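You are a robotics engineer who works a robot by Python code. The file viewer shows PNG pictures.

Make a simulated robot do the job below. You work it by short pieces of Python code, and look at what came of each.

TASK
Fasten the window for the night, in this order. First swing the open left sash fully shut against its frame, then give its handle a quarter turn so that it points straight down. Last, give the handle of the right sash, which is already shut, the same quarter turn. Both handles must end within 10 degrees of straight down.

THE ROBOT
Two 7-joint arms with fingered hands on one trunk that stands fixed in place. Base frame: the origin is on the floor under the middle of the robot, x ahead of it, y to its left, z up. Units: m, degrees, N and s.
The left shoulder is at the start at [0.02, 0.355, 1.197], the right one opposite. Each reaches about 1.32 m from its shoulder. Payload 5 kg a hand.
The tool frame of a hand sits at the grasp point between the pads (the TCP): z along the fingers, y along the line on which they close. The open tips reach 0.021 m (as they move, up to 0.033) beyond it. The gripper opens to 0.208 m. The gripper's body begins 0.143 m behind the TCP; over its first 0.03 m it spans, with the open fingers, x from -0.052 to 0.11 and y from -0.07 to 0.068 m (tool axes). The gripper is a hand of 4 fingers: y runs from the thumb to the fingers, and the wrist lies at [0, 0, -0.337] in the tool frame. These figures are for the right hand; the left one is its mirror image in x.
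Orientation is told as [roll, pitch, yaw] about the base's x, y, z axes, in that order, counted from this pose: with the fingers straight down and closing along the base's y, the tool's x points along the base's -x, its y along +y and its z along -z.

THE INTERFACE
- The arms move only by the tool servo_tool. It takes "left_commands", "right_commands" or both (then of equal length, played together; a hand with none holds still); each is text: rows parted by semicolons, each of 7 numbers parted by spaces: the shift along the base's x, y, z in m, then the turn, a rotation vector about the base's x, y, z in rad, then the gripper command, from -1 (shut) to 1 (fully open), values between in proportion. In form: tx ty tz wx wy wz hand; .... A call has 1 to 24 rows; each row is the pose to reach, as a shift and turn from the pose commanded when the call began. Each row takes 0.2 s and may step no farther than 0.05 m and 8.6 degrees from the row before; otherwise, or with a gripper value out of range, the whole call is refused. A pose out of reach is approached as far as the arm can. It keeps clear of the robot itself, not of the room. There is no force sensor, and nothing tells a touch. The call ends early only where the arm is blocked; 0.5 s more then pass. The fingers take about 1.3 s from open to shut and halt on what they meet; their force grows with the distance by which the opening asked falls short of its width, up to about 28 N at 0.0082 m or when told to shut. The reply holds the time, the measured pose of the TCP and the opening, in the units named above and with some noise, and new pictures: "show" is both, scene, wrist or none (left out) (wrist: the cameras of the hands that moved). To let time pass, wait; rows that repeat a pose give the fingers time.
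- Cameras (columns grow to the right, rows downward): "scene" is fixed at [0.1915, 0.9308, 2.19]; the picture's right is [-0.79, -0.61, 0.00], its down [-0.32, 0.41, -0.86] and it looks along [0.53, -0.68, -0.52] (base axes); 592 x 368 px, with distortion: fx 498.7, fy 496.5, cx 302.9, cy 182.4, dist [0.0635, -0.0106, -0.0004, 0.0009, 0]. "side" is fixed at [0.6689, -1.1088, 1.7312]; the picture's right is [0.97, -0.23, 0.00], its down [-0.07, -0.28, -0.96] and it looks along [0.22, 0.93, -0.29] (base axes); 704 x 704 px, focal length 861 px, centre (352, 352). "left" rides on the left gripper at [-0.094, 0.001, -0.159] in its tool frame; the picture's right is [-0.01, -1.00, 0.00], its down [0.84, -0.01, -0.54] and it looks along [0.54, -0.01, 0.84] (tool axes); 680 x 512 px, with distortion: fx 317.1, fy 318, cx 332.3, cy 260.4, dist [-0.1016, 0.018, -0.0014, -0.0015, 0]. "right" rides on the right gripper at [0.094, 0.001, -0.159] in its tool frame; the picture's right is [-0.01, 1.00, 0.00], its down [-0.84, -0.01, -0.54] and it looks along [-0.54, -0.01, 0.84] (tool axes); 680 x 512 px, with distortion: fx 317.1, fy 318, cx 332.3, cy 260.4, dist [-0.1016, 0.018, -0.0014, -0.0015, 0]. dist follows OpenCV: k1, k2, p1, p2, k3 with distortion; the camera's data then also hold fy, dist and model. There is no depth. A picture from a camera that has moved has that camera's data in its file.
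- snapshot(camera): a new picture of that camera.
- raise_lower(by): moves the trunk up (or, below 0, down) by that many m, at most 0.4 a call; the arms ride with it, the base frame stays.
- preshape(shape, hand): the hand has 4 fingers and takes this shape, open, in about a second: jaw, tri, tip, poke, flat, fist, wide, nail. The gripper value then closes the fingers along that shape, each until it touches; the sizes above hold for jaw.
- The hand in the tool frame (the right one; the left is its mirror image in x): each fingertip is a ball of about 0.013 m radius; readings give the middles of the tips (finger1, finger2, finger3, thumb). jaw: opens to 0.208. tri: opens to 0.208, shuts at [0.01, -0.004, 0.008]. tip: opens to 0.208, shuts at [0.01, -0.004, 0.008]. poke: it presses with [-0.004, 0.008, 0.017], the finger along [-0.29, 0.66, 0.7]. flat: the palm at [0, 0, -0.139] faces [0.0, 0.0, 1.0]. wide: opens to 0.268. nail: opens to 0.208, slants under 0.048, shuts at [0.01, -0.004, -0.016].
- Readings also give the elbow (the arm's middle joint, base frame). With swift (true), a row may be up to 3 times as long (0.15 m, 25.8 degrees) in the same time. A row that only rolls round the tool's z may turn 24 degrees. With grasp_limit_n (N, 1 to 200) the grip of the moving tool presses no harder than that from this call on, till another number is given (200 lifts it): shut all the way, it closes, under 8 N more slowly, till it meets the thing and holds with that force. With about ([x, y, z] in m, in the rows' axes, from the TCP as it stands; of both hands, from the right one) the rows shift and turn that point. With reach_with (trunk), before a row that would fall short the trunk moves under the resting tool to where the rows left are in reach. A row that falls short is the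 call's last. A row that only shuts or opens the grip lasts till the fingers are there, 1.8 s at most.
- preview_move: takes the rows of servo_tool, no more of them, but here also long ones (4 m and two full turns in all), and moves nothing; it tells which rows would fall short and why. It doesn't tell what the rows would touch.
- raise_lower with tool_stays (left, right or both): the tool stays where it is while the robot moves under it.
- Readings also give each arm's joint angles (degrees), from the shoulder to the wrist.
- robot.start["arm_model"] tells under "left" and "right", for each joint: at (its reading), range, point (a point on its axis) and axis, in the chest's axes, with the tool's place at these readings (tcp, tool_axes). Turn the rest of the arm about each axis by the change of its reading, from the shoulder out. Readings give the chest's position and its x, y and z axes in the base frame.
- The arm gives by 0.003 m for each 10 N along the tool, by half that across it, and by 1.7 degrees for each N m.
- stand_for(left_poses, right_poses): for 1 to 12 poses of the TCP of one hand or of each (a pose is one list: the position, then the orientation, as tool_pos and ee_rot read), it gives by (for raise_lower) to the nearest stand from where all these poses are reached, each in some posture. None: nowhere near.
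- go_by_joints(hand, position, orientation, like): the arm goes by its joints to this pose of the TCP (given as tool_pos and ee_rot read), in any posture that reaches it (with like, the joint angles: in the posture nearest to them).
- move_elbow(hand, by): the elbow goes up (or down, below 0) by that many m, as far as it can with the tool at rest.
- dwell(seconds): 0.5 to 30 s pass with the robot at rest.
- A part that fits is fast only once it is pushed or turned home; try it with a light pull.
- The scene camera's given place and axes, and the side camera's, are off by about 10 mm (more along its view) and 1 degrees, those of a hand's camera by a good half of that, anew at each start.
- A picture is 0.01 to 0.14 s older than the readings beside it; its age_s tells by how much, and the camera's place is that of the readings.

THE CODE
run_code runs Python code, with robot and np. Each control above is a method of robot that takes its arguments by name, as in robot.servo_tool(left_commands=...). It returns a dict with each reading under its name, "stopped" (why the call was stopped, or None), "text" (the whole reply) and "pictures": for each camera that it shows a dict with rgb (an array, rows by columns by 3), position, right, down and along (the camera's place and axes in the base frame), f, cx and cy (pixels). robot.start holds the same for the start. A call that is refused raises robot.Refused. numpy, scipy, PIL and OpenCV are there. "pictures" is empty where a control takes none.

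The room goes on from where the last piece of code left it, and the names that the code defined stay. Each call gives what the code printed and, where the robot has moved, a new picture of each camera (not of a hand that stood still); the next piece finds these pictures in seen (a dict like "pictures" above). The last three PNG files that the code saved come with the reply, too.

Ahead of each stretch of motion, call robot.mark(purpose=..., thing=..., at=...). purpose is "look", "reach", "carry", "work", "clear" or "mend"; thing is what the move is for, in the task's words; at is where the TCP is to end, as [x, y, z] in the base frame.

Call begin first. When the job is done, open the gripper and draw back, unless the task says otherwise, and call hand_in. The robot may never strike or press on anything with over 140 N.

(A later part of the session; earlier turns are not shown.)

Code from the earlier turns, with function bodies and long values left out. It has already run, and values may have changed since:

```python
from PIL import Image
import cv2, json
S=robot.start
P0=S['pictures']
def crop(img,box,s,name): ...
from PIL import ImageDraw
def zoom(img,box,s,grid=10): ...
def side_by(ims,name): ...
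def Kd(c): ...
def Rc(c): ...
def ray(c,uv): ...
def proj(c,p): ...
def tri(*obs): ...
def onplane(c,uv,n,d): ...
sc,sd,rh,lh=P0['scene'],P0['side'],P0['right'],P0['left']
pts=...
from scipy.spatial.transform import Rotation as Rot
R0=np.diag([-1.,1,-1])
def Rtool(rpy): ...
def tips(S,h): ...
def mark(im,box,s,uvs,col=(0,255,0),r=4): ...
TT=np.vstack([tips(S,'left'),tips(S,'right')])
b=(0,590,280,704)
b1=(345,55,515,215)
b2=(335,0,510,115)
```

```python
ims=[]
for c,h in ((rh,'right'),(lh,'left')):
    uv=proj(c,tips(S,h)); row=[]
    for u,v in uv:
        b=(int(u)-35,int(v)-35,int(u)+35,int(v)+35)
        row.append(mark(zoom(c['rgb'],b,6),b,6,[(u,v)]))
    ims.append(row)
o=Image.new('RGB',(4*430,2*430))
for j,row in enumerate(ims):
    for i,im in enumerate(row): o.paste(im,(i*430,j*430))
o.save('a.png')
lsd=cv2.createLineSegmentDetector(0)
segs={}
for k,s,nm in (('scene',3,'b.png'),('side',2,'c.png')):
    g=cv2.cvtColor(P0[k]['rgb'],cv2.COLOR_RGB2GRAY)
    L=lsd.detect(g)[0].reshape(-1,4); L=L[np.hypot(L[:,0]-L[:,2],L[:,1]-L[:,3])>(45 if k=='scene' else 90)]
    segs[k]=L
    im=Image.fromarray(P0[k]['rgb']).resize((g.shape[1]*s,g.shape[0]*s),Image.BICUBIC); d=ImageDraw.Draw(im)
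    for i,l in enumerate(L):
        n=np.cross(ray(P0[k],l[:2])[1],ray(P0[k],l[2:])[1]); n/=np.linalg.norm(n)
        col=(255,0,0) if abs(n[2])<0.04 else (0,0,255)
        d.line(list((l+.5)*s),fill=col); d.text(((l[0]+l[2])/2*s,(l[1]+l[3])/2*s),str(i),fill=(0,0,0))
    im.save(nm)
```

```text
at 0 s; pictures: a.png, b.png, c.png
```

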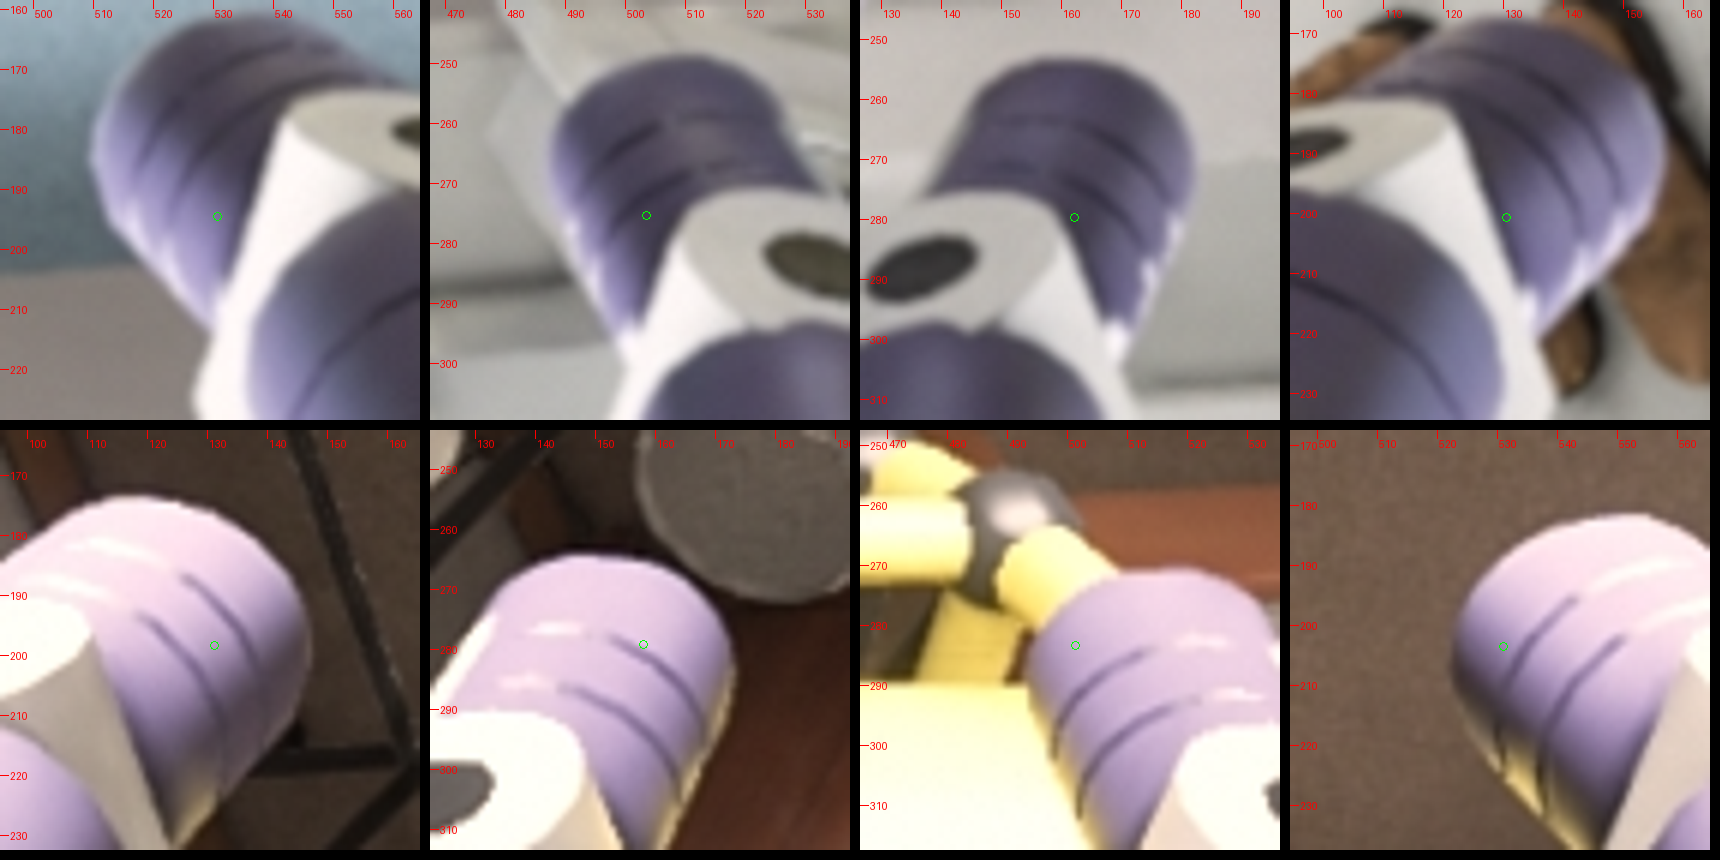

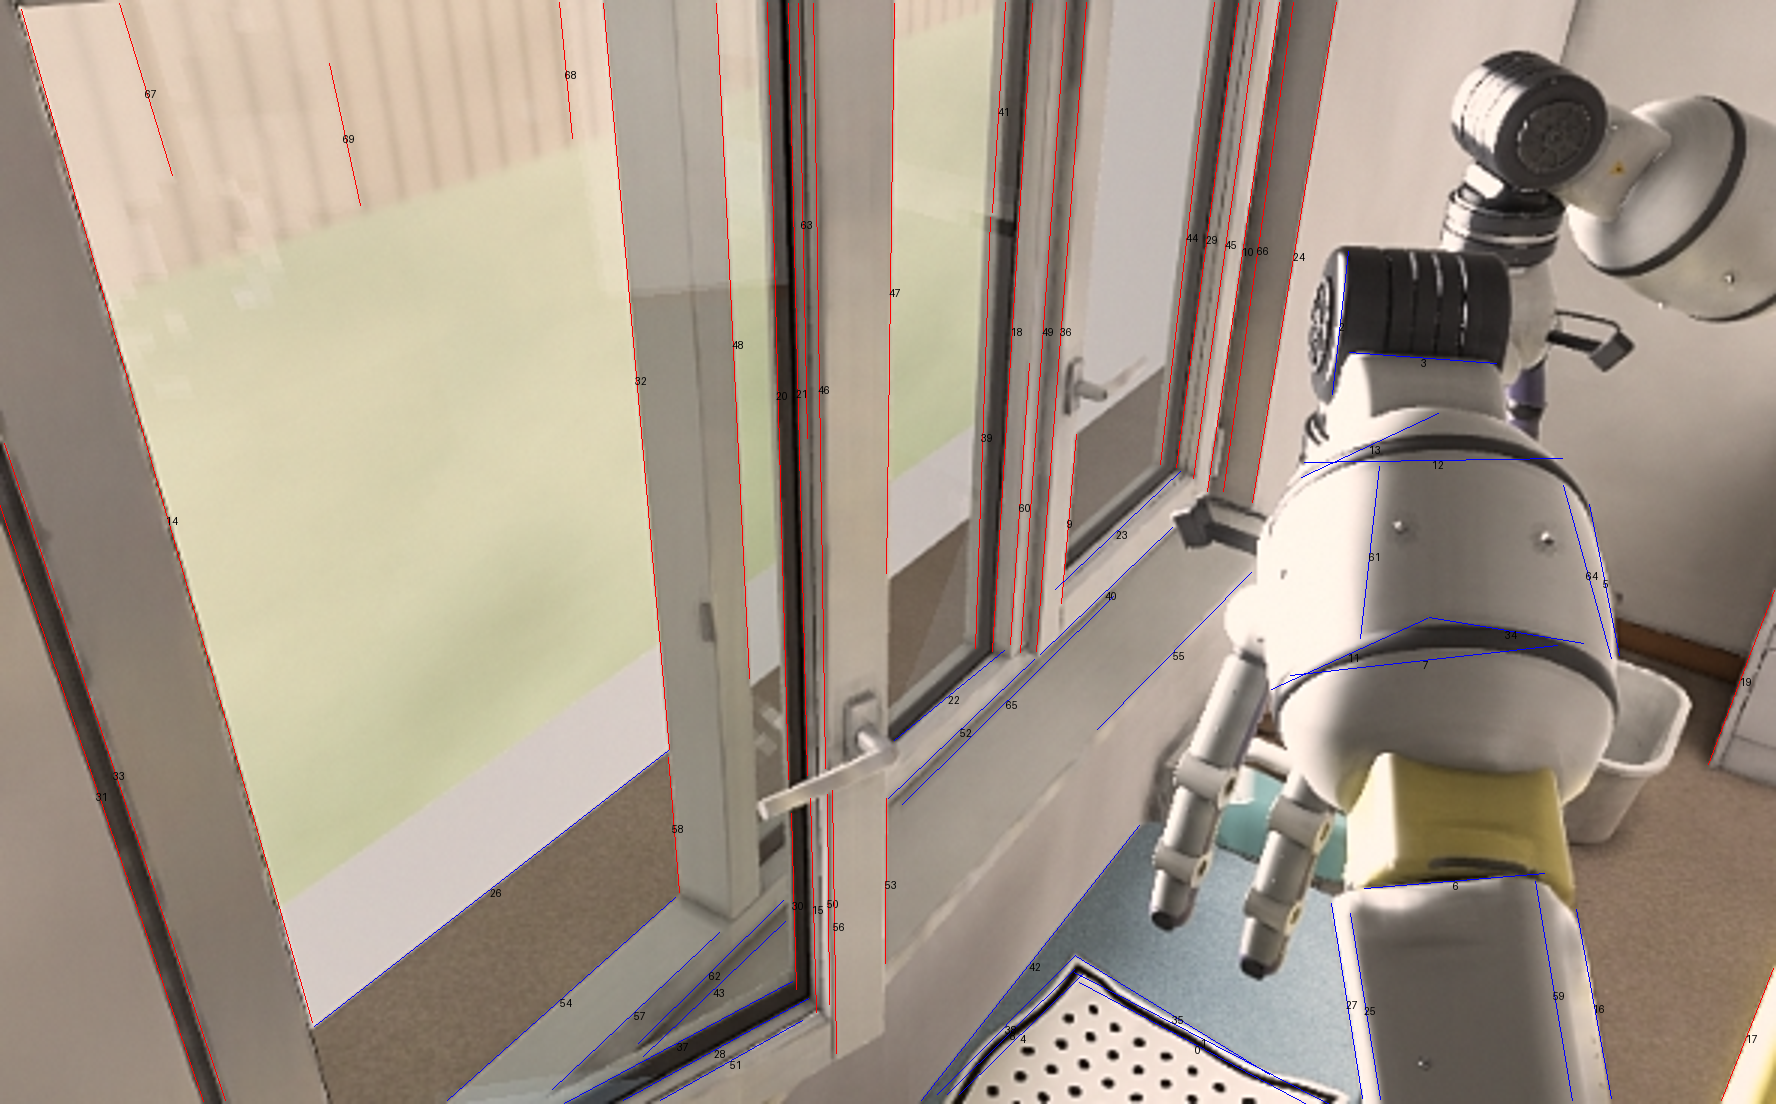

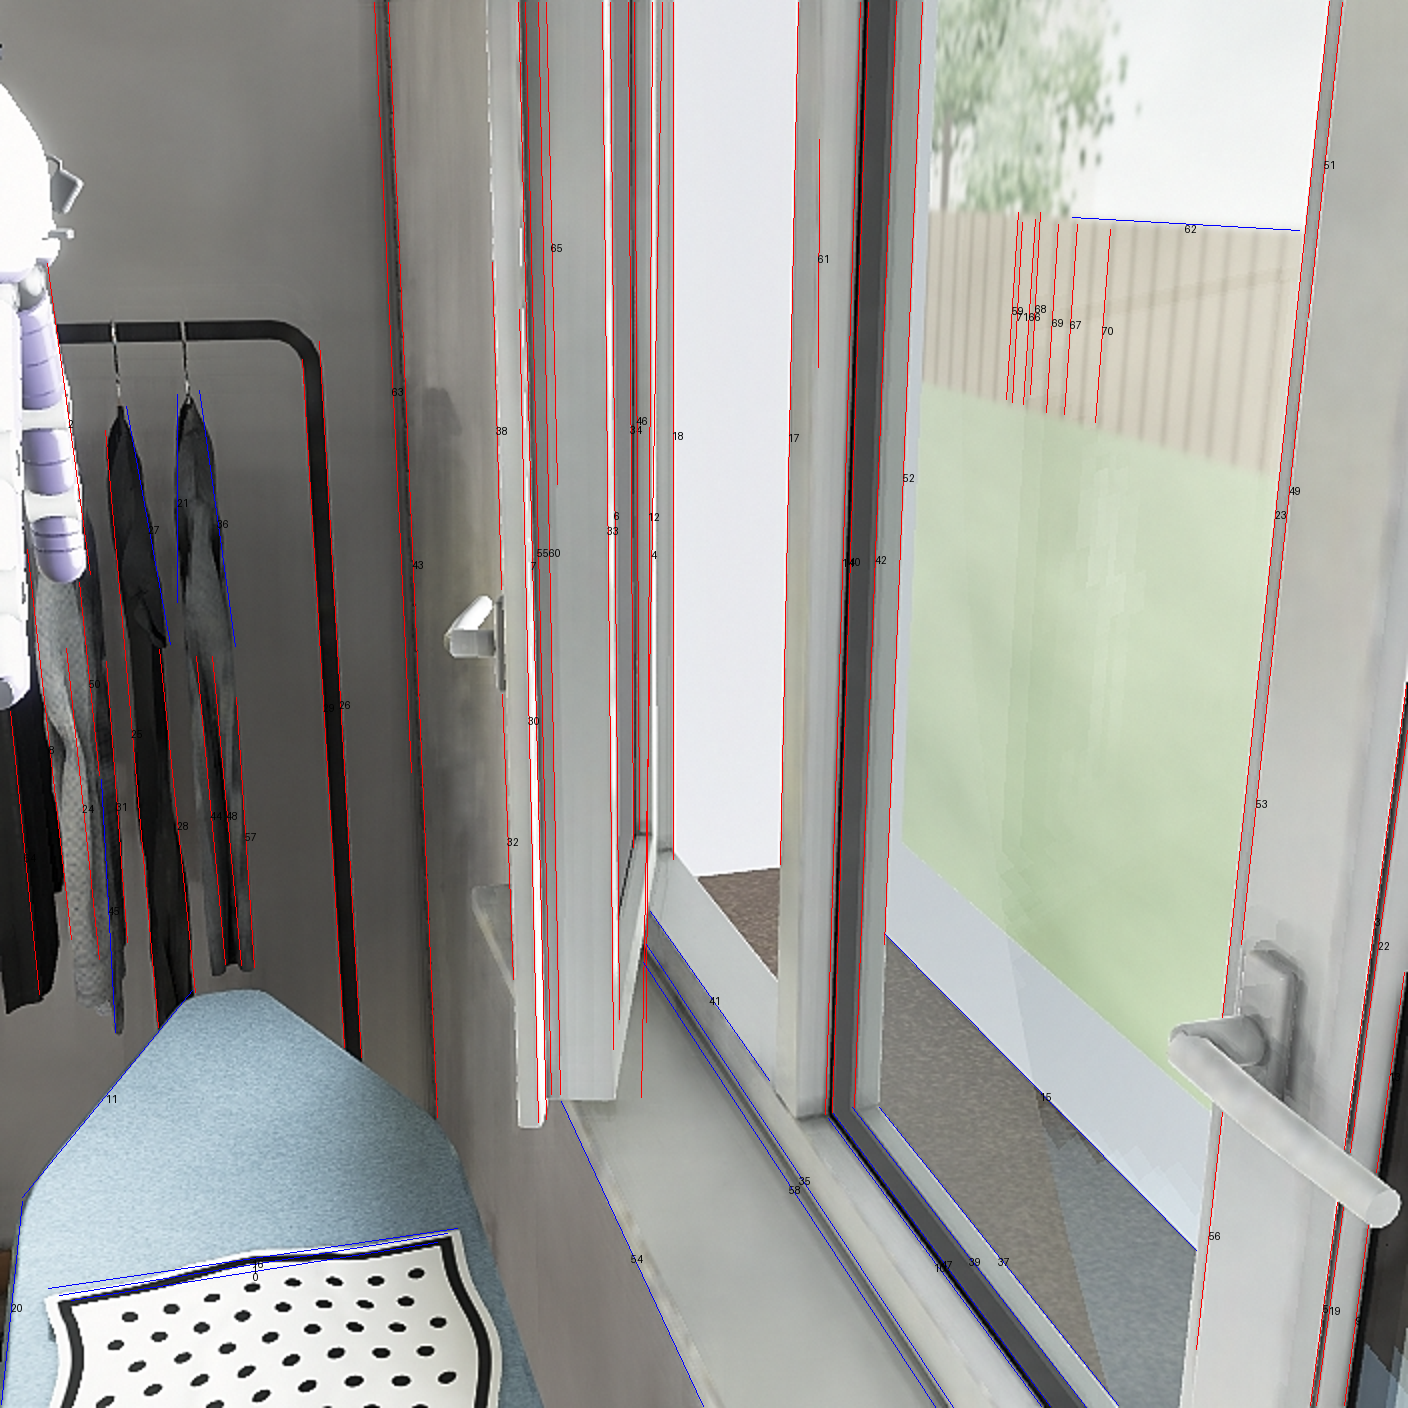

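```python
from scipy.optimize import least_squares
def corr(c,x):
    # x: shift (cam axes), rotvec (cam axes)
    R=Rc(c); U,_,Vt=np.linalg.svd(R); R=U@Vt
    d=dict(c); d['position']=np.array(c['position'])+R.T@x[:3]
    Rn=Rot.from_rotvec(x[3:]).as_matrix().T@R
    d['right'],d['down'],d['along']=Rn; return d
CN=['scene','side','right','left']
views={'scene':('scene',sc),'side':('side',sd),'right':('right',rh),'left':('left',lh)}
LM={
'A':{'right':(363.8,74.7),'left':(488,98.5),'scene':(445,365.5)},
'B':{'right':(496,73),'left':(357.5,95.5),'side':(28.5,650.5)},
'C':{'right':(479,196.5),'side':(225,617.5)},
'D':{'right':(367.5,199),'scene':(358.7,321)},
}
r1=[(385,91.5),(389,106),(390,120),(388.5,133),(388,146),(388.5,158.3),(387.5,170),(384,181.5)]
s1=[None,None,(405.8,362),(397,356.4),(388.3,351.5),(379,347),(371,342),(363.8,336)]
l1=[(470.5,80.3),(468,64.7),(469,48.7),(472.3,32.3),(474.7,15.6),None,None,None]
r2=[(479.3,98.2),(478,111.8),(478.3,124.8),(478.7,137.3),(476,149.7),(471,162.3),(466.7,174),(465.3,185.8)]
d2=[(64.4,657.8),(85.1,653.8),(105.4,648.3),(125.4,643.2),(145.8,640.6),(166.5,640),(187.3,639.8),(207.4,636)]
l2=[(371.8,69.4),(371.5,54.2),(369.2,38.2),(366.7,21.8),(367.6,4.3),None,None,None]
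for i in range(8):
    LM[f'p{i}']={k:v for k,v in (('right',r1[i]),('scene',s1[i]),('left',l1[i])) if v}
    LM[f'q{i}']={k:v for k,v in (('right',r2[i]),('side',d2[i]),('left',l2[i])) if v}
SIG={k:0.6 for k in LM}
W={
'Lhub':{'scene':(295.5,250.5),'side':(225,321)},
'Lneck':{'scene':(287.5,244.5),'side':(246.5,321)},
'Ltip':{'scene':(253.8,269.5),'side':(241,302)},
'Lplate':{'scene':(286.5,233.5),'side':(247.5,299)},
'corner':{'scene':(294.5,343),'side':(258.7,563),'right':(481,236)},
'mulL':{'scene':(243.5,306),'side':(386,544),'right':(465.5,301)},
'mulR':{'scene':(252.5,298),'side':(398,558),'right':(447,302)},
'Rhub':{'scene':(367.5,131),'side':(589,520)},
'Rneck':{'scene':(358.5,128.5),'side':(624,520),'right':(197,434)},
'Rtip':{'scene':(381.5,119.5),'side':(691,604)},
'Rplate':{'scene':(358.5,120),'side':(633,481)},
}
LM.update(W); SIG.update({k:1.3 for k in W})
TL,TR=tips(S,'left'),tips(S,'right')
KN=[('scene',TL[0],(389.8,302),1.5),('scene',TL[1],(419.8,318),1.5),('side',TR[1],(30,278.5),2),('side',TR[2],(-2,341),3)]
KN+=[('right',TR[i],uv,3) for i,uv in enumerate([(535,186),(508,268),(162,273),(131,192)])]
KN+=[('left',TL[i],uv,3) for i,uv in enumerate([(121.5,197.5),(151.5,284),(513.5,290.5),(549,205.5)])]
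VERT=[('scene',segs['scene'][i]) for i in (14,31,33,32,48,20,21,46,47,18,49,36,44,29,45,10,24)]+[('side',segs['side'][i]) for i in (26,29,43,18,17,52,42,23,49,3,22,33,6)]
HOR=[('scene',segs['scene'][i]) for i in (26,54,22,23,40,52)]+[('side',segs['side'][i]) for i in (15,37,39,41,35,58,54)]
def solve():
    names=list(LM)
    p0=np.array([tri(*[(views[k][1],uv) for k,uv in LM[n].items()])[0] for n in names])
    def res(x):
        C={k:corr(c,x[6*CN.index(t):6*CN.index(t)+6]) for k,(t,c) in views.items()}
        r=[]
        for i,k in enumerate(CN):
            s=1 if i<2 else .6
            r+=list(x[6*i:6*i+3]/(np.array([.008,.008,.012])*s))+list(x[6*i+3:6*i+6]/(np.radians(.8)*s))
        Pn=x[25:].reshape(-1,3)
        for n,p in zip(names,Pn):
            for k,uv in LM[n].items(): r+=list((proj(C[k],p)-uv)/SIG[n])
        for k,p,uv,s in KN: r+=list((proj(C[k],p)-uv)/s)
        for LL,dv in ((VERT,np.array([0,0,1.])),(HOR,np.array([-np.sin(x[24]),np.cos(x[24]),0]))):
            for k,l in LL:
                n=np.cross(ray(C[k],l[:2])[1],ray(C[k],l[2:])[1]); r.append(n@dv*C[k]['f']/0.6)
        return np.array(r)
    o=least_squares(res,np.r_[np.zeros(25),p0.ravel()],loss='soft_l1',x_scale=0.01)
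    cov=np.linalg.inv(o.jac.T@o.jac); sdv=np.sqrt(np.diag(cov))
    X={k:o.x[6*i:6*i+6] for i,k in enumerate(CN)}
    for k in CN: print(k,X[k][:3],np.degrees(X[k][3:]))
    print('wall yaw',np.degrees(o.x[24]),np.degrees(sdv[24]),'cost',o.cost,len(o.fun))
    PT=dict(zip(names,o.x[25:].reshape(-1,3))); SD=dict(zip(names,sdv[25:].reshape(-1,3)))
    for n in names:
        if SIG[n]>0.6 or len(n)==1: print(n,PT[n],SD[n],[ (proj(corr(views[k][1],X[views[k][0]]),PT[n])-uv).round(1).tolist() for k,uv in LM[n].items()])
    return X,PT,o.x[24]
X,PT,wy=solve()
```

```text
scene [0.0088 0.0043 0.0044] [-0.529   0.3238 -0.9888]
side [ 0.0011 -0.0004  0.0034] [-0.3869  0.5158 -0.2475]
right [0.0004 0.0018 0.0017] [-0.9157 -0.4316  0.0621]
left [-0.0012 -0.0036  0.0122] [-0.3445 -0.2428 -0.095 ]
wall yaw 4.243262804923134 0.20671427518045657 cost 19.183171968008246 243
A [ 0.4595 -0.176   0.8816] [0.0017 0.0025 0.0048] [[-0.1, -0.1], [-0.2, -0.0], [-0.0, -0.2]]
B [0.4524 0.132  0.8813] [0.0017 0.0024 0.0046] [[0.1, 0.0], [0.1, 0.2], [0.2, 0.0]]
C [0.7605 0.1555 0.8784] [0.0025 0.0039 0.0052] [[0.1, 0.3], [-0.1, 0.1]]
D [ 0.7636 -0.1576  0.8815] [0.0029 0.003  0.0057] [[-0.0, -0.1], [-0.1, -0.1]]
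Lhub [0.7814 0.1696 1.3882] [0.0031 0.005  0.0029] [[0.7, 0.7], [0.4, -0.3]]
Lneck [0.8131 0.1634 1.3879] [0.0031 0.0047 0.0029] [[0.4, 0.4], [0.3, -0.2]]
Ltip [0.8178 0.2844 1.3877] [0.0033 0.0044 0.003 ] [[-0.2, -0.2], [-0.2, 0.1]]
Lplate [0.8157 0.1643 1.422 ] [0.0032 0.0048 0.0028] [[0.4, 0.5], [0.3, -0.2]]
corner [0.817  0.1277 0.9916] [0.0032 0.0038 0.0047] [[-0.3, -0.0], [0.3, -0.5], [-0.5, -1.6]]
mulL [1.0296 0.1244 1.0017] [0.0043 0.0048 0.0051] [[-0.4, 0.5], [0.1, -0.8], [-2.0, -0.7]]
mulR [1.0359 0.0766 1.0002] [0.0043 0.0043 0.0049] [[-0.5, -0.5], [-0.3, 0.2], [-0.0, -0.0]]
Rhub [ 1.012  -0.5314  1.3897] [0.0048 0.0061 0.0036] [[-0.4, -0.7], [-0.1, 0.1]]
Rneck [ 1.0462 -0.5289  1.3843] [0.0046 0.0041 0.0027] [[0.2, 0.8], [-0.0, 0.1], [0.0, 0.7]]
Rtip [ 1.0244 -0.6543  1.3874] [0.0052 0.006  0.0038] [[-0.1, -0.2], [-0.0, 0.0]]
Rplate [ 1.0504 -0.5292  1.4201] [0.005  0.0059 0.0032] [[0.1, 0.1], [0.0, -0.0]]
at 0 s; pictures: none, as the robot has not moved
```

```python
SC,SD_,RH=corr(sc,X['scene']),corr(sd,X['side']),corr(rh,X['right'])
nW=np.array([np.cos(wy),np.sin(wy),0]); vW=np.array([-np.sin(wy),np.cos(wy),0]); ez=np.array([0,0,1.])
RW=np.array([nW,vW,ez])
for k in W: print(k,RW@PT[k])
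for i in (28,37,51):
    l=segs['scene'][i]; a=onplane(SC,l[:2],ez,1.04);b=onplane(SC,l[2:],ez,1.04); d=RW@(a-b); print(i,np.degrees(np.arctan(d[0]/d[1])),RW@a,RW@b)
b1=(380,90,440,190); b2=(0,0,130,368)
side_by([zoom(sc['rgb'],b1,9),zoom(sc['rgb'],b2,3,20),zoom(sc['rgb'],(310,170,380,240),9)],'a.png')
side_by([zoom(rh['rgb'],(150,290,290,470),5),zoom(rh['rgb'],(420,220,580,340),6)],'b.png')
```

```text
Lhub [0.7918 0.1114 1.3882]
Lneck [0.8229 0.1028 1.3879]
Ltip [0.8366 0.2231 1.3877]
Lplate [0.8256 0.1035 1.422 ]
corner [0.8243 0.0669 0.9916]
mulL [1.036  0.0478 1.0017]
mulR [ 1.0388 -0.0003  1.0002]
Rhub [ 0.9699 -0.6048  1.3897]
Rneck [ 1.0042 -0.6049  1.3843]
Rtip [ 0.9732 -0.7283  1.3874]
Rplate [ 1.0083 -0.6055  1.4201]
28 19.70098067164973 [0.8832 0.1116 1.04  ] [0.9501 0.2984 1.04  ]
37 19.7830756256585 [0.991  0.3299 1.04  ] [0.9095 0.1034 1.04  ]
51 19.236707994015944 [0.8724 0.1355 1.04  ] [0.9226 0.2794 1.04  ]
at 0 s; pictures: a.png, b.png
```

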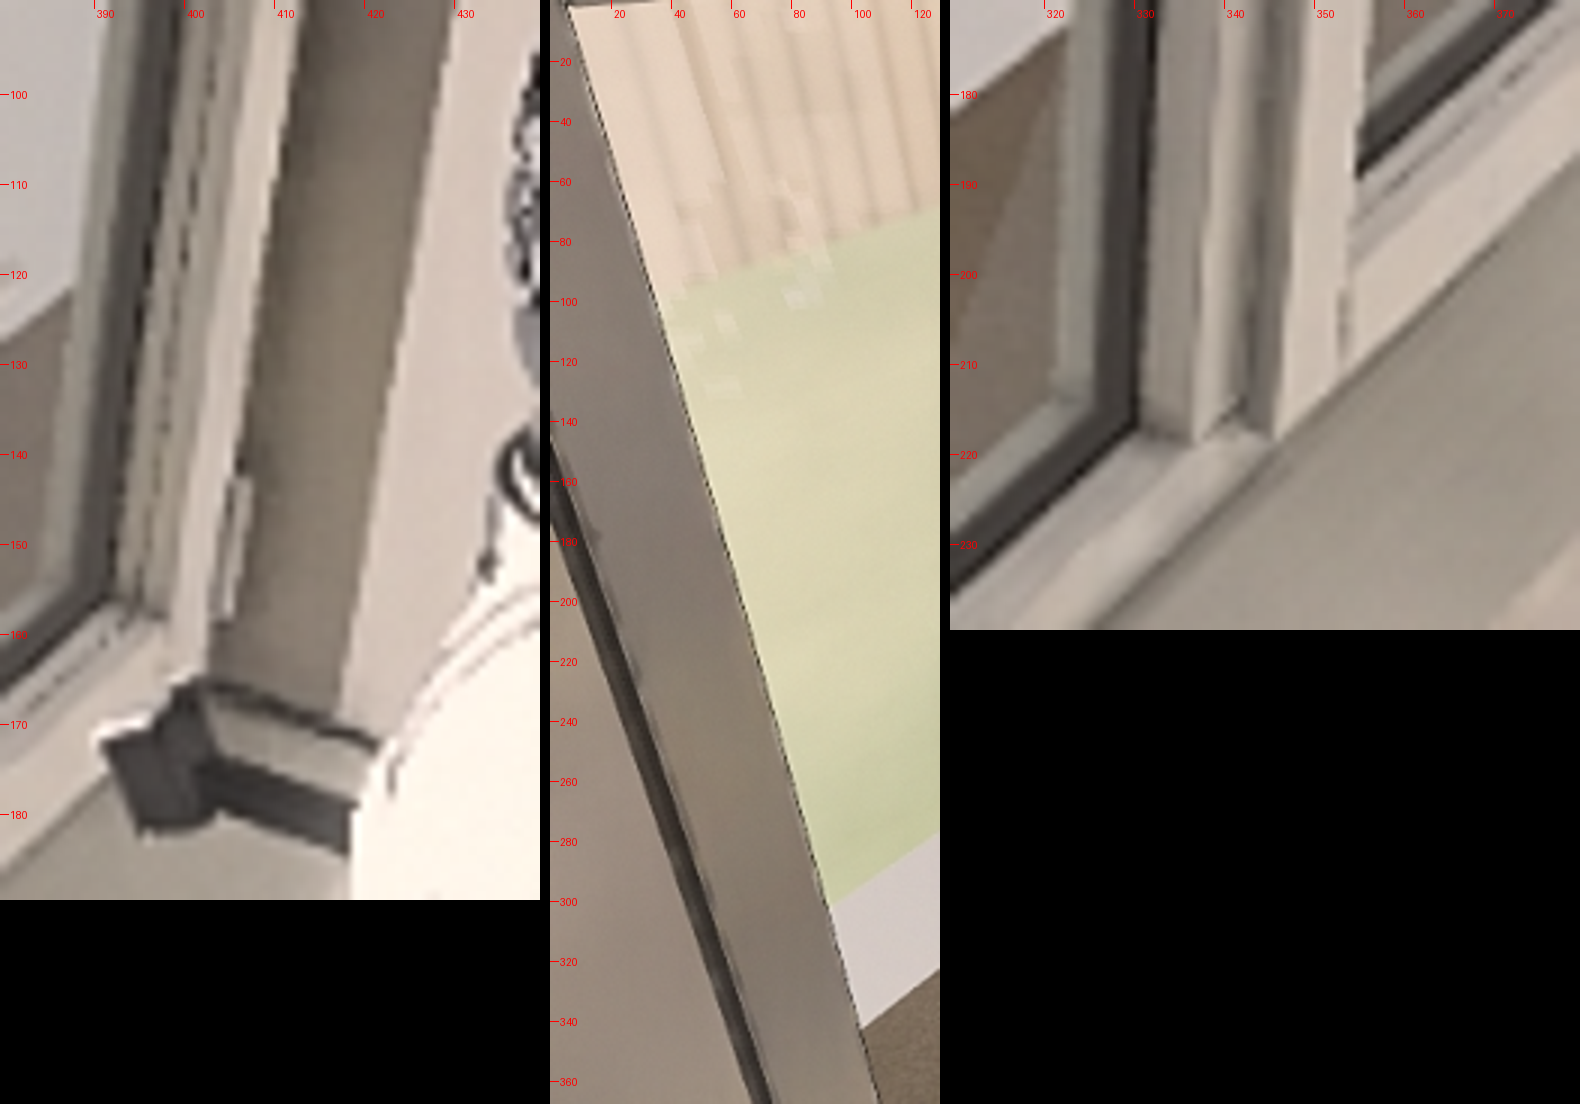

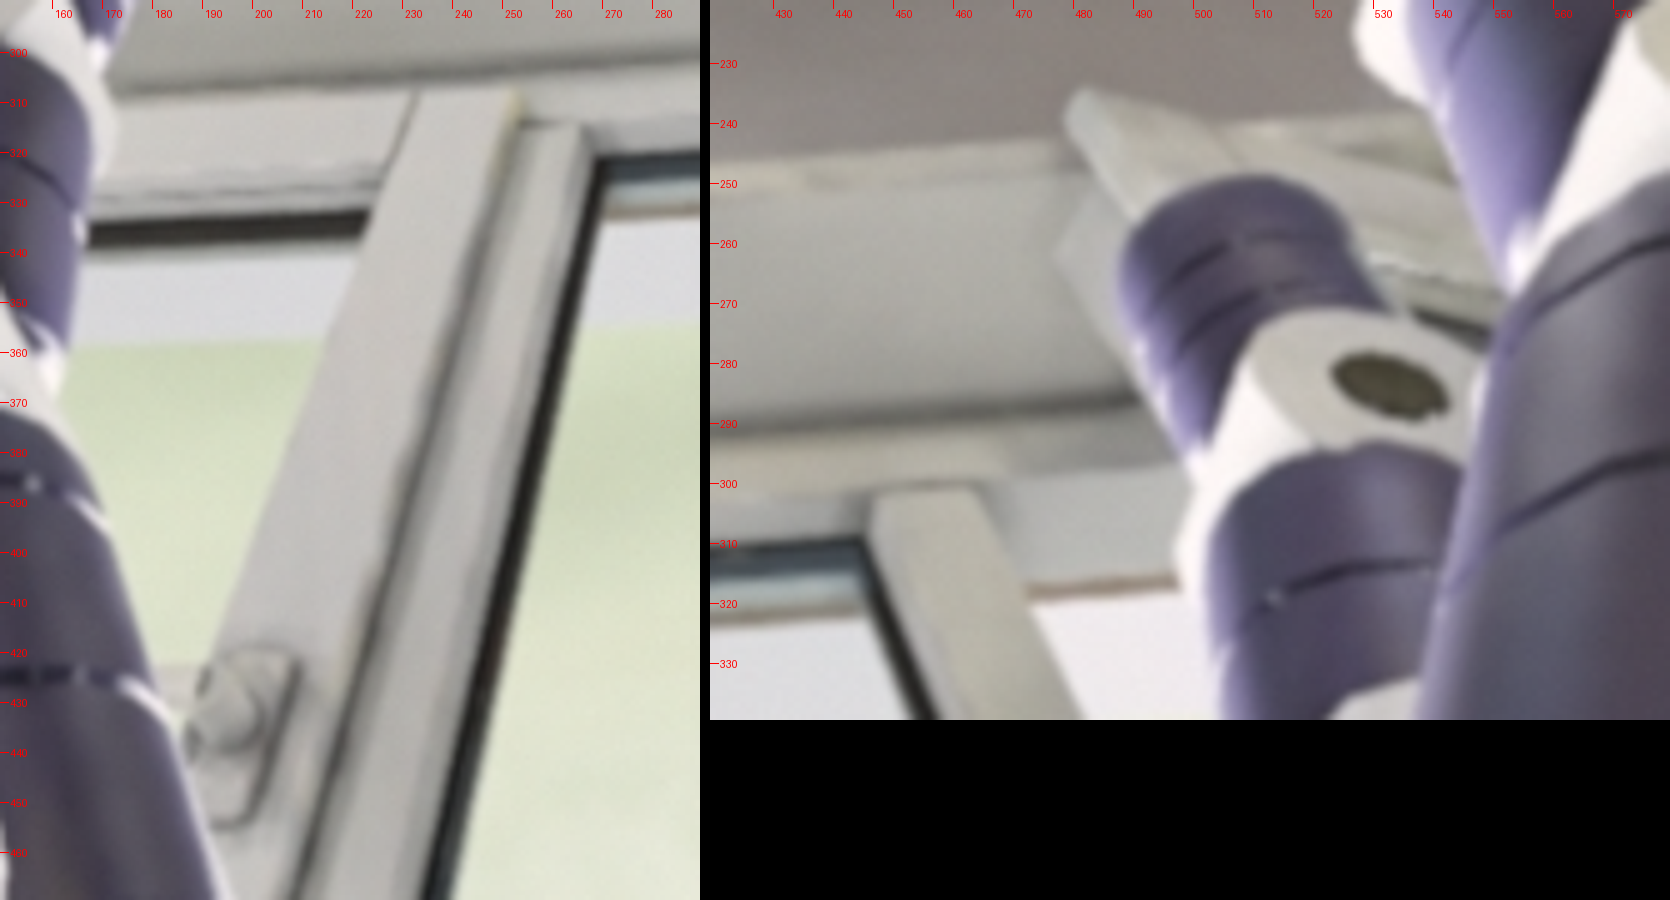

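```python
print('R sash corner',RW@tri((SC,(345.5,218.5)),(RH,(253,307.5)))[0],tri((SC,(345.5,218.5)),(RH,(253,307.5)))[1])
print('R mullion foot',RW@tri((SC,(337,219)),(RH,(265,314)))[0])
print('R stile line',RW@tri((SC,(353,211)),(RH,(232.5,308)))[0])
for u in (1.0,1.01,1.02):
    print('hinge R',u,RW@onplane(SC,(406.5,143),nW,u),RW@onplane(SC,(404.5,158),nW,u))
print('left jamb foot (side)',RW@onplane(SD_,(336,425),ez,1.001),RW@onplane(SD_,(328,425.5),ez,1.001))
print('sill', [RW@onplane(SD_,uv,ez,0.96) for uv in ((236,443),(281,550),(352,703))])
print('sash', [RW@onplane(SD_,uv,ez,z) for uv,z in (((258.7,563),.9916),((270,563),.9916),((273,549),1.004),((307.5,549),1.004))])
print('stile face width',RW@onplane(SC,(277.5,353),ez,.9916),RW@onplane(SC,(294.5,343),ez,.9916))
```

```text
R sash corner [ 1.0135 -0.572   0.9925] [np.float64(0.0005476298858654058), np.float64(0.0005476298858653443)]
R mullion foot [ 1.0343 -0.5383  1.0012]
R stile line [ 1.0133 -0.636   0.9918]
hinge R 1.0 [ 1.     -1.1057  1.1194] [ 1.    -1.108  1.038]
hinge R 1.01 [ 1.01   -1.1327  1.1052] [ 1.01   -1.135   1.0227]
hinge R 1.02 [ 1.02   -1.1596  1.0909] [ 1.02   -1.1621  1.0073]
left jamb foot (side) [1.1075 0.5761 1.001 ] [1.0895 0.5785 1.001 ]
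sill [array([0.89 , 0.635, 0.96 ]), array([0.8793, 0.1481, 0.96  ]), array([ 0.8787, -0.2582,  0.96  ])]
sash [array([0.8234, 0.0655, 0.9916]), array([0.8409, 0.0601, 0.9916]), array([0.8508, 0.0808, 1.004 ]), array([0.9049, 0.0642, 1.004 ])]
stile face width [0.8436 0.1243 0.9916] [0.8235 0.0665 0.9916]
at 0 s; pictures: none, as the robot has not moved
```

```python
from scipy.spatial.transform import Slerp
def Rz(a): return Rot.from_rotvec([0,0,a]).as_matrix()
CMD={h:(np.array(S[h+'_tool_pos']),Rtool([0,0,0])) for h in ('left','right')}
def rows(h,path,base=None):
    p0,Rb=base or CMD[h]
    return '; '.join(' '.join(f'{v:.5f}' for v in [*(p-p0),*Rot.from_matrix(R@Rb.T).as_rotvec(),g]) for p,R,g in path)
def rpy(R): return Rot.from_matrix(R@R0.T).as_euler('xyz',degrees=True)
Hw=np.array([1.012,0.593,0]); H=RW.T@Hw
a0=np.radians(19.7)
ZH=1.388
# shut-pose geometry (wall coords)
axL=RW.T@np.array([0.9725,0.067,ZH]); axR=RW.T@np.array([0.9725,-0.605,ZH])
def swing(p,a): return H+Rz(-a)@(p-H)
print(H,axL,swing(axL,a0),PT['Lhub'],swing(axL+0.123*vW,a0),PT['Ltip'])
def frame(x,z): return np.array([x,np.cross(z,x),z]).T
def turn(p,R,c,n,a):
    Q=Rot.from_rotvec(n*a).as_matrix(); return c+Q@(p-c),Q@R
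for sgn in (1,-1):
    Rs=frame(sgn*vW,nW); ps=axL+0.07*vW
    pg,Rg=swing(ps,a0),Rz(-a0)@Rs
    path=[(pg-0.09*Rg[:,2],Rg,-.4),(pg,Rg,-.4),(ps,Rs,-1)]+[(*turn(ps,Rs,axL,nW,-np.radians(a)),-1) for a in (45,90)]
    r=robot.preview_move(left_commands=rows('left',path)); print('L',sgn,np.degrees(Rot.from_matrix(Rg@R0.T).magnitude()),r['text'])
for sgn in (1,-1):
    Rs=frame(sgn*vW,nW); ps=axR-0.07*vW
    path=[(ps-0.09*nW,Rs,-.4),(ps,Rs,-.4)]+[(*turn(ps,Rs,axR,nW,np.radians(a)),-1) for a in (45,90)]
    r=robot.preview_move(right_commands=rows('right',path)); print('R',sgn,np.degrees(Rot.from_matrix(Rs@R0.T).magnitude()),r['text'])
print(r.keys())
```

```text
[0.9653 0.6663 0.    ] [0.9649 0.1388 1.388 ] [0.7871 0.1698 1.388 ] [0.7814 0.1696 1.3882] [0.8199 0.2884 1.388 ] [0.8178 0.2844 1.3877]
L 1 129.29070620280535 every row is in reach
left fingertips at the last pose, as now bent (base frame): [[0.964, 0.256, 1.348], [0.964, 0.256, 1.29], [0.981, 0.022, 1.29], [0.981, 0.022, 1.348]]
L -1 111.51499146226521 every row is in reach
left fingertips at the last pose, as now bent (base frame): [[0.982, 0.022, 1.29], [0.982, 0.022, 1.348], [0.964, 0.256, 1.348], [0.964, 0.256, 1.29]]
R 1 117.58114565052668 right hand would fall short: row 1, 2, 3, 4 (row 1: joint 1, 3, 7 at its end (1 is at the shoulder); short by 0.173 m and 36.0 degrees; another posture of the arm reaches the last pose; with reach_with the robot looks for a place from which the rows are in reach)
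right fingertips at the last pose, as now bent (base frame): [[1.032, -0.647, 1.348], [1.032, -0.647, 1.29], [1.015, -0.415, 1.29], [1.014, -0.414, 1.348]]
R -1 122.47935047960576 every row is in reach
right fingertips at the last pose, as now bent (base frame): [[1.015, -0.415, 1.29], [1.015, -0.415, 1.348], [1.032, -0.647, 1.348], [1.031, -0.648, 1.29]]
dict_keys(['stopped', 'text', 'every row is in reach', 'right fingertips at the last pose, as now bent (base frame)', 'pictures'])
at 0 s; pictures: scene, side
```

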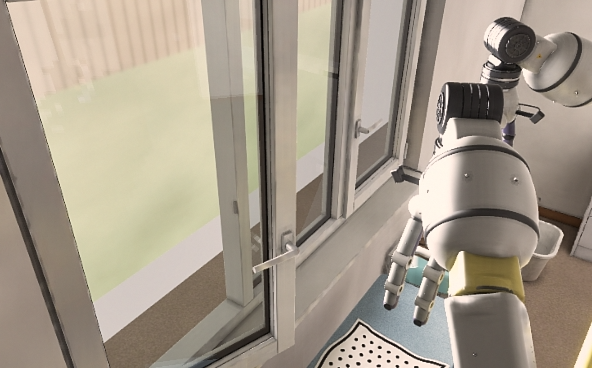

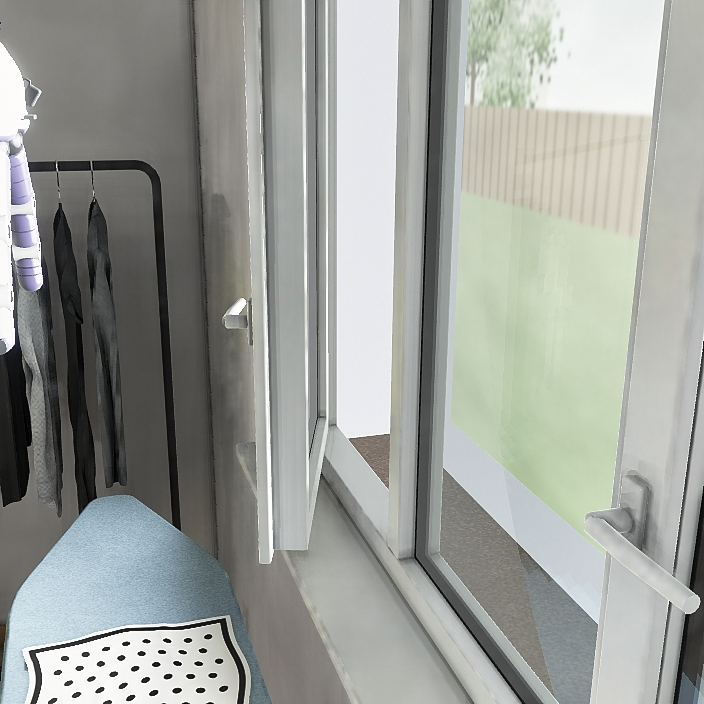

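```python
AM=S['arm_model']; CH=np.array(S['chest position'])
def fk(h,q):
    m=AM[h]; R=np.eye(3); t=np.zeros(3); P=[];A=[]
    for i in range(7):
        a=np.array(m['axis'][i]);a=a/np.linalg.norm(a);p=np.array(m['point'][i])
        P.append(R@p+t+CH);A.append(R@a)
        Q=Rot.from_rotvec(a*np.radians(q[i]-m['at'][i])).as_matrix()
        t=R@(p-Q@p)+t;R=R@Q
    return R@np.array(m['tcp'])+t+CH,R@np.array(m['tool_axes']).T,np.array(P),np.array(A)
def ik(h,q,p,R):
    q=np.array(q,float); lo,hi=np.array(AM[h]['range']).T
    for it in range(30):
        pp,RR,P,A=fk(h,q); e=np.r_[p-pp,Rot.from_matrix(R@RR.T).as_rotvec()]
        if np.linalg.norm(e)<1e-4: break
        J=np.vstack([np.cross(A,pp-P).T,A.T]); q=np.clip(q+np.degrees(J.T@np.linalg.solve(J@J.T+1e-4*np.eye(6),e)),lo,hi+.2)
    return q,np.linalg.norm(e)
def lin(a,b,n,ease=False):
    sl=Slerp([0,1],Rot.from_matrix([a[1],b[1]])); out=[]
    for i in range(1,n+1):
        s=i/n
        if ease: s=0.5*s+0.5*(3*s*s-2*s**3)
        out.append((a[0]+(b[0]-a[0])*s,sl(s).as_matrix(),a[2]+(b[2]-a[2])*s))
    return out
def sim(h,keys,q=None):
    q=np.array(q if q is not None else S[h+'_joint angles']); tot=np.zeros(7)
    for a,b in zip(keys,keys[1:]):
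        em=0
        for p,R,g in lin(a,b,20):
            q2,e=ik(h,q,p,R); tot+=abs(q2-q); q=q2; em=max(em,e)
        print('  ',q.round(0),fk(h,q)[2][3].round(2),round(em,4))
    print('  total',tot.round(0),tot.sum().round(0))
for sgn in (1,-1):
    Rs=frame(sgn*vW,nW); ps=axL+0.07*vW
    pg,Rg=swing(ps,a0),Rz(-a0)@Rs
    print('L',sgn); sim('left',[(*CMD['left'],1),(pg-0.09*Rg[:,2],Rg,-.4),(pg,Rg,-.4),(ps,Rs,-1),(*turn(ps,Rs,axL,nW,-np.pi/2),-1)])
Rs=frame(-vW,nW); ps=axR-0.07*vW
print('R'); sim('right',[(*CMD['right'],1),(ps-0.09*nW,Rs,-.4),(ps,Rs,-.4),(*turn(ps,Rs,axR,nW,np.pi/2),-1)])
```

```text
L 1
   [ 144.   60. -121.  138. -154.   54.  -83.] [0.2  0.78 1.42] 0.0
   [ 138.   52. -120.  128. -158.   51.  -80.] [0.26 0.74 1.44] 0.0
   [ 130.   29. -119.  105. -154.   67.  -75.] [0.38 0.58 1.48] 0.0
   [ 110.   27. -101.  103. -164.   78.    6.] [0.46 0.55 1.35] 0.0026
  total [ 52.  70.  45.  96. 144.  92. 140.] 640.0
L -1
   [ 149.   58. -126.  138. -155.   53.  100.] [0.19 0.77 1.44] 0.0001
   [ 142.   51. -124.  128. -159.   50.  104.] [0.25 0.73 1.46] 0.0
   [ 133.   28. -123.  105. -153.   66.  108.] [0.37 0.57 1.5 ] 0.0
   [  99.   28.  -88.  104. -164.   81.  172.] [0.48 0.56 1.27] 0.1099
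  total [ 80.  69.  70.  95. 148. 129. 204.] 795.0
R
   [ 143.   69. -134.  104. -154.   24.   81.] [ 0.16 -0.82  1.35] 0.0001
   [ 133.   60. -128.   91. -158.   19.   88.] [ 0.24 -0.78  1.37] 0.0001
   [ 101.   63.  -91.   98. -160.   32.  164.] [ 0.28 -0.79  1.25] 0.0
  total [ 61.  60.  60.  72. 131. 108. 138.] 630.0
at 0 s; pictures: none, as the robot has not moved
```

```python
GR={'left':1.0,'right':1.0}
def play(h,path,show='both',**kw):
    r=robot.servo_tool(**{h+'_commands':rows(h,path)},show=show,**kw)
    CMD[h]=(path[-1][0],path[-1][1]); GR[h]=path[-1][2]
    report(r,h); return r
def report(r,h):
    p=np.array(r[h+'_tool_pos']);R=Rtool(r[h+'_ee_rot'])
    print('t',r['time_s'],'stopped',r['stopped'],'pos',p,'wall',RW@p,'err(wall) mm',(RW@(p-CMD[h][0])*1000).round(1),'rot err',np.degrees(RW@Rot.from_matrix(R@CMD[h][1].T).as_rotvec()).round(2))
    print('width',r[h+'_gripper_width'],'tips',r[h+'_fingertips'],'q',r[h+'_joint angles'],'elbow',r[h+'_elbow'],'chest',r['chest position'])
def steps(h,path):
    pr=[CMD[h]]+[p[:2] for p in path]
    return max(np.linalg.norm(b[0]-a[0]) for a,b in zip(pr,pr[1:])),max(np.degrees(Rot.from_matrix(b[1]@a[1].T).magnitude()) for a,b in zip(pr,pr[1:]))
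RsL=frame(vW,nW); psL=axL+0.07*vW
pg,Rg=swing(psL,a0)+np.array([-0.003,0,0]),Rz(-a0)@RsL
pre=pg-0.08*Rg[:,2]
path=lin((*CMD['left'],1),(pre,Rg,-0.35),20,True)
print(steps('left',path),robot.preview_move(left_commands=rows('left',path))['text'])
robot.mark(purpose='reach',thing='handle of the left sash',at=pre.tolist())
r1_=play('left',path)
```

```text
(np.float64(0.02116592961973284), np.float64(8.064507799399987)) every row is in reach
left fingertips at the last pose, as now bent (base frame): [[0.726, 0.228, 1.506], [0.741, 0.284, 1.506], [0.741, 0.284, 1.272], [0.725, 0.228, 1.272]]
t 4.5 stopped None pos [0.7247 0.2577 1.3892] wall [0.7418 0.2034 1.3892] err(wall) mm [-1.  -0.8  1.2] rot err [ 0.32 -0.01 -0.04]
width 0.0615 tips [[-0.029, 0.0379, 0.0058], [0.0292, 0.0382, 0.0065], [0.0288, -0.0373, 0.0062], [-0.0285, -0.0421, 0.0066]] q [138.8, 60.5, -114.5, 137.6, -152.7, 55.7, -86.5] elbow [0.2155, 0.7815, 1.3989] chest [-0.0, 0.0, 1.1968]
at 4 s; pictures: scene, left, side
```

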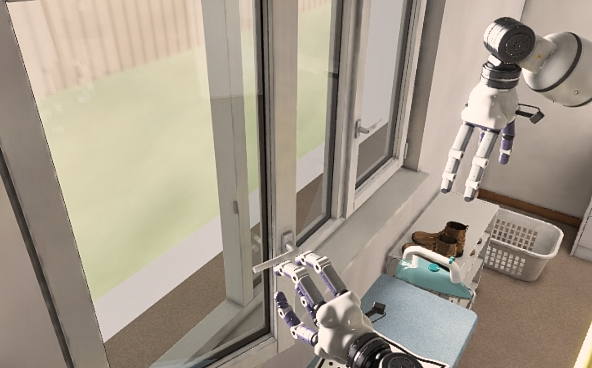

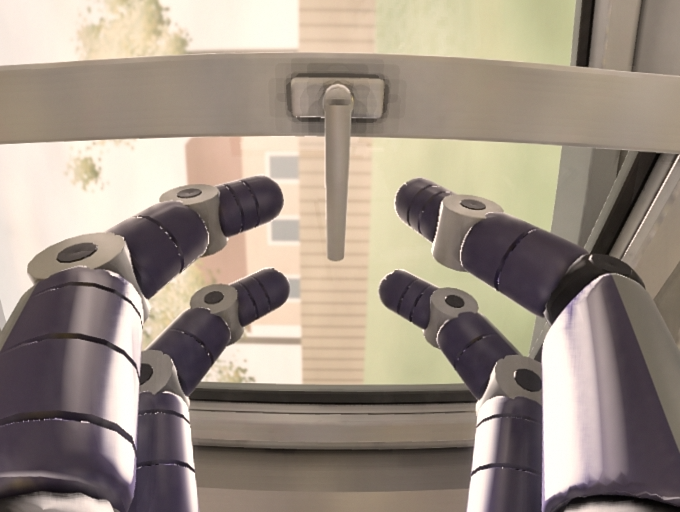

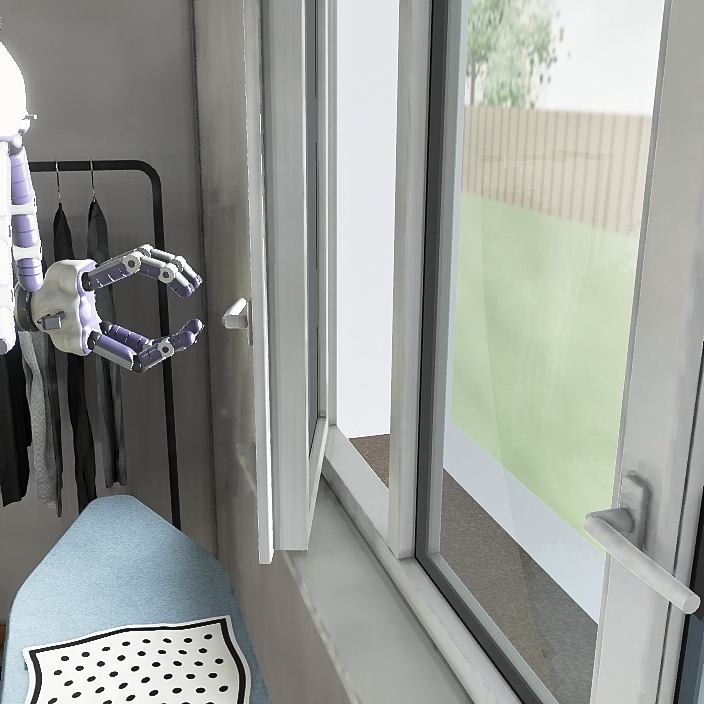

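```python
s1_=robot.snapshot(camera='left'); print(s1_['text'])
P1=dict(seen); P1['left']=s1_['pictures']['left']
L1=corr(P1['left'],X['left'])
kp=np.array([PT[k] for k in ('Lhub','Lneck','Ltip','Lplate')])
print(proj(L1,kp))
b=(270,45,410,275)
T1=tips(r1_,'left')
b2=(120,235,260,385);b3=(245,225,345,325)
side_by([mark(zoom(P1['left']['rgb'],b,4),b,4,proj(L1,kp)),mark(zoom(P1['side']['rgb'],b2,7),b2,7,proj(SD_,T1))],'a.png')
b4=(220,160,460,330)
side_by([mark(zoom(P1['scene']['rgb'],b3,8),b3,8,proj(SC,T1)),mark(zoom(P1['left']['rgb'],b4,4),b4,4,proj(L1,T1))],'b.png')
```

```text
taken
[[339.7864  94.9804]
 [339.2449  94.5869]
 [337.6346 250.9305]
 [293.5091  96.2975]]
at 4 s; pictures: a.png, b.png
```

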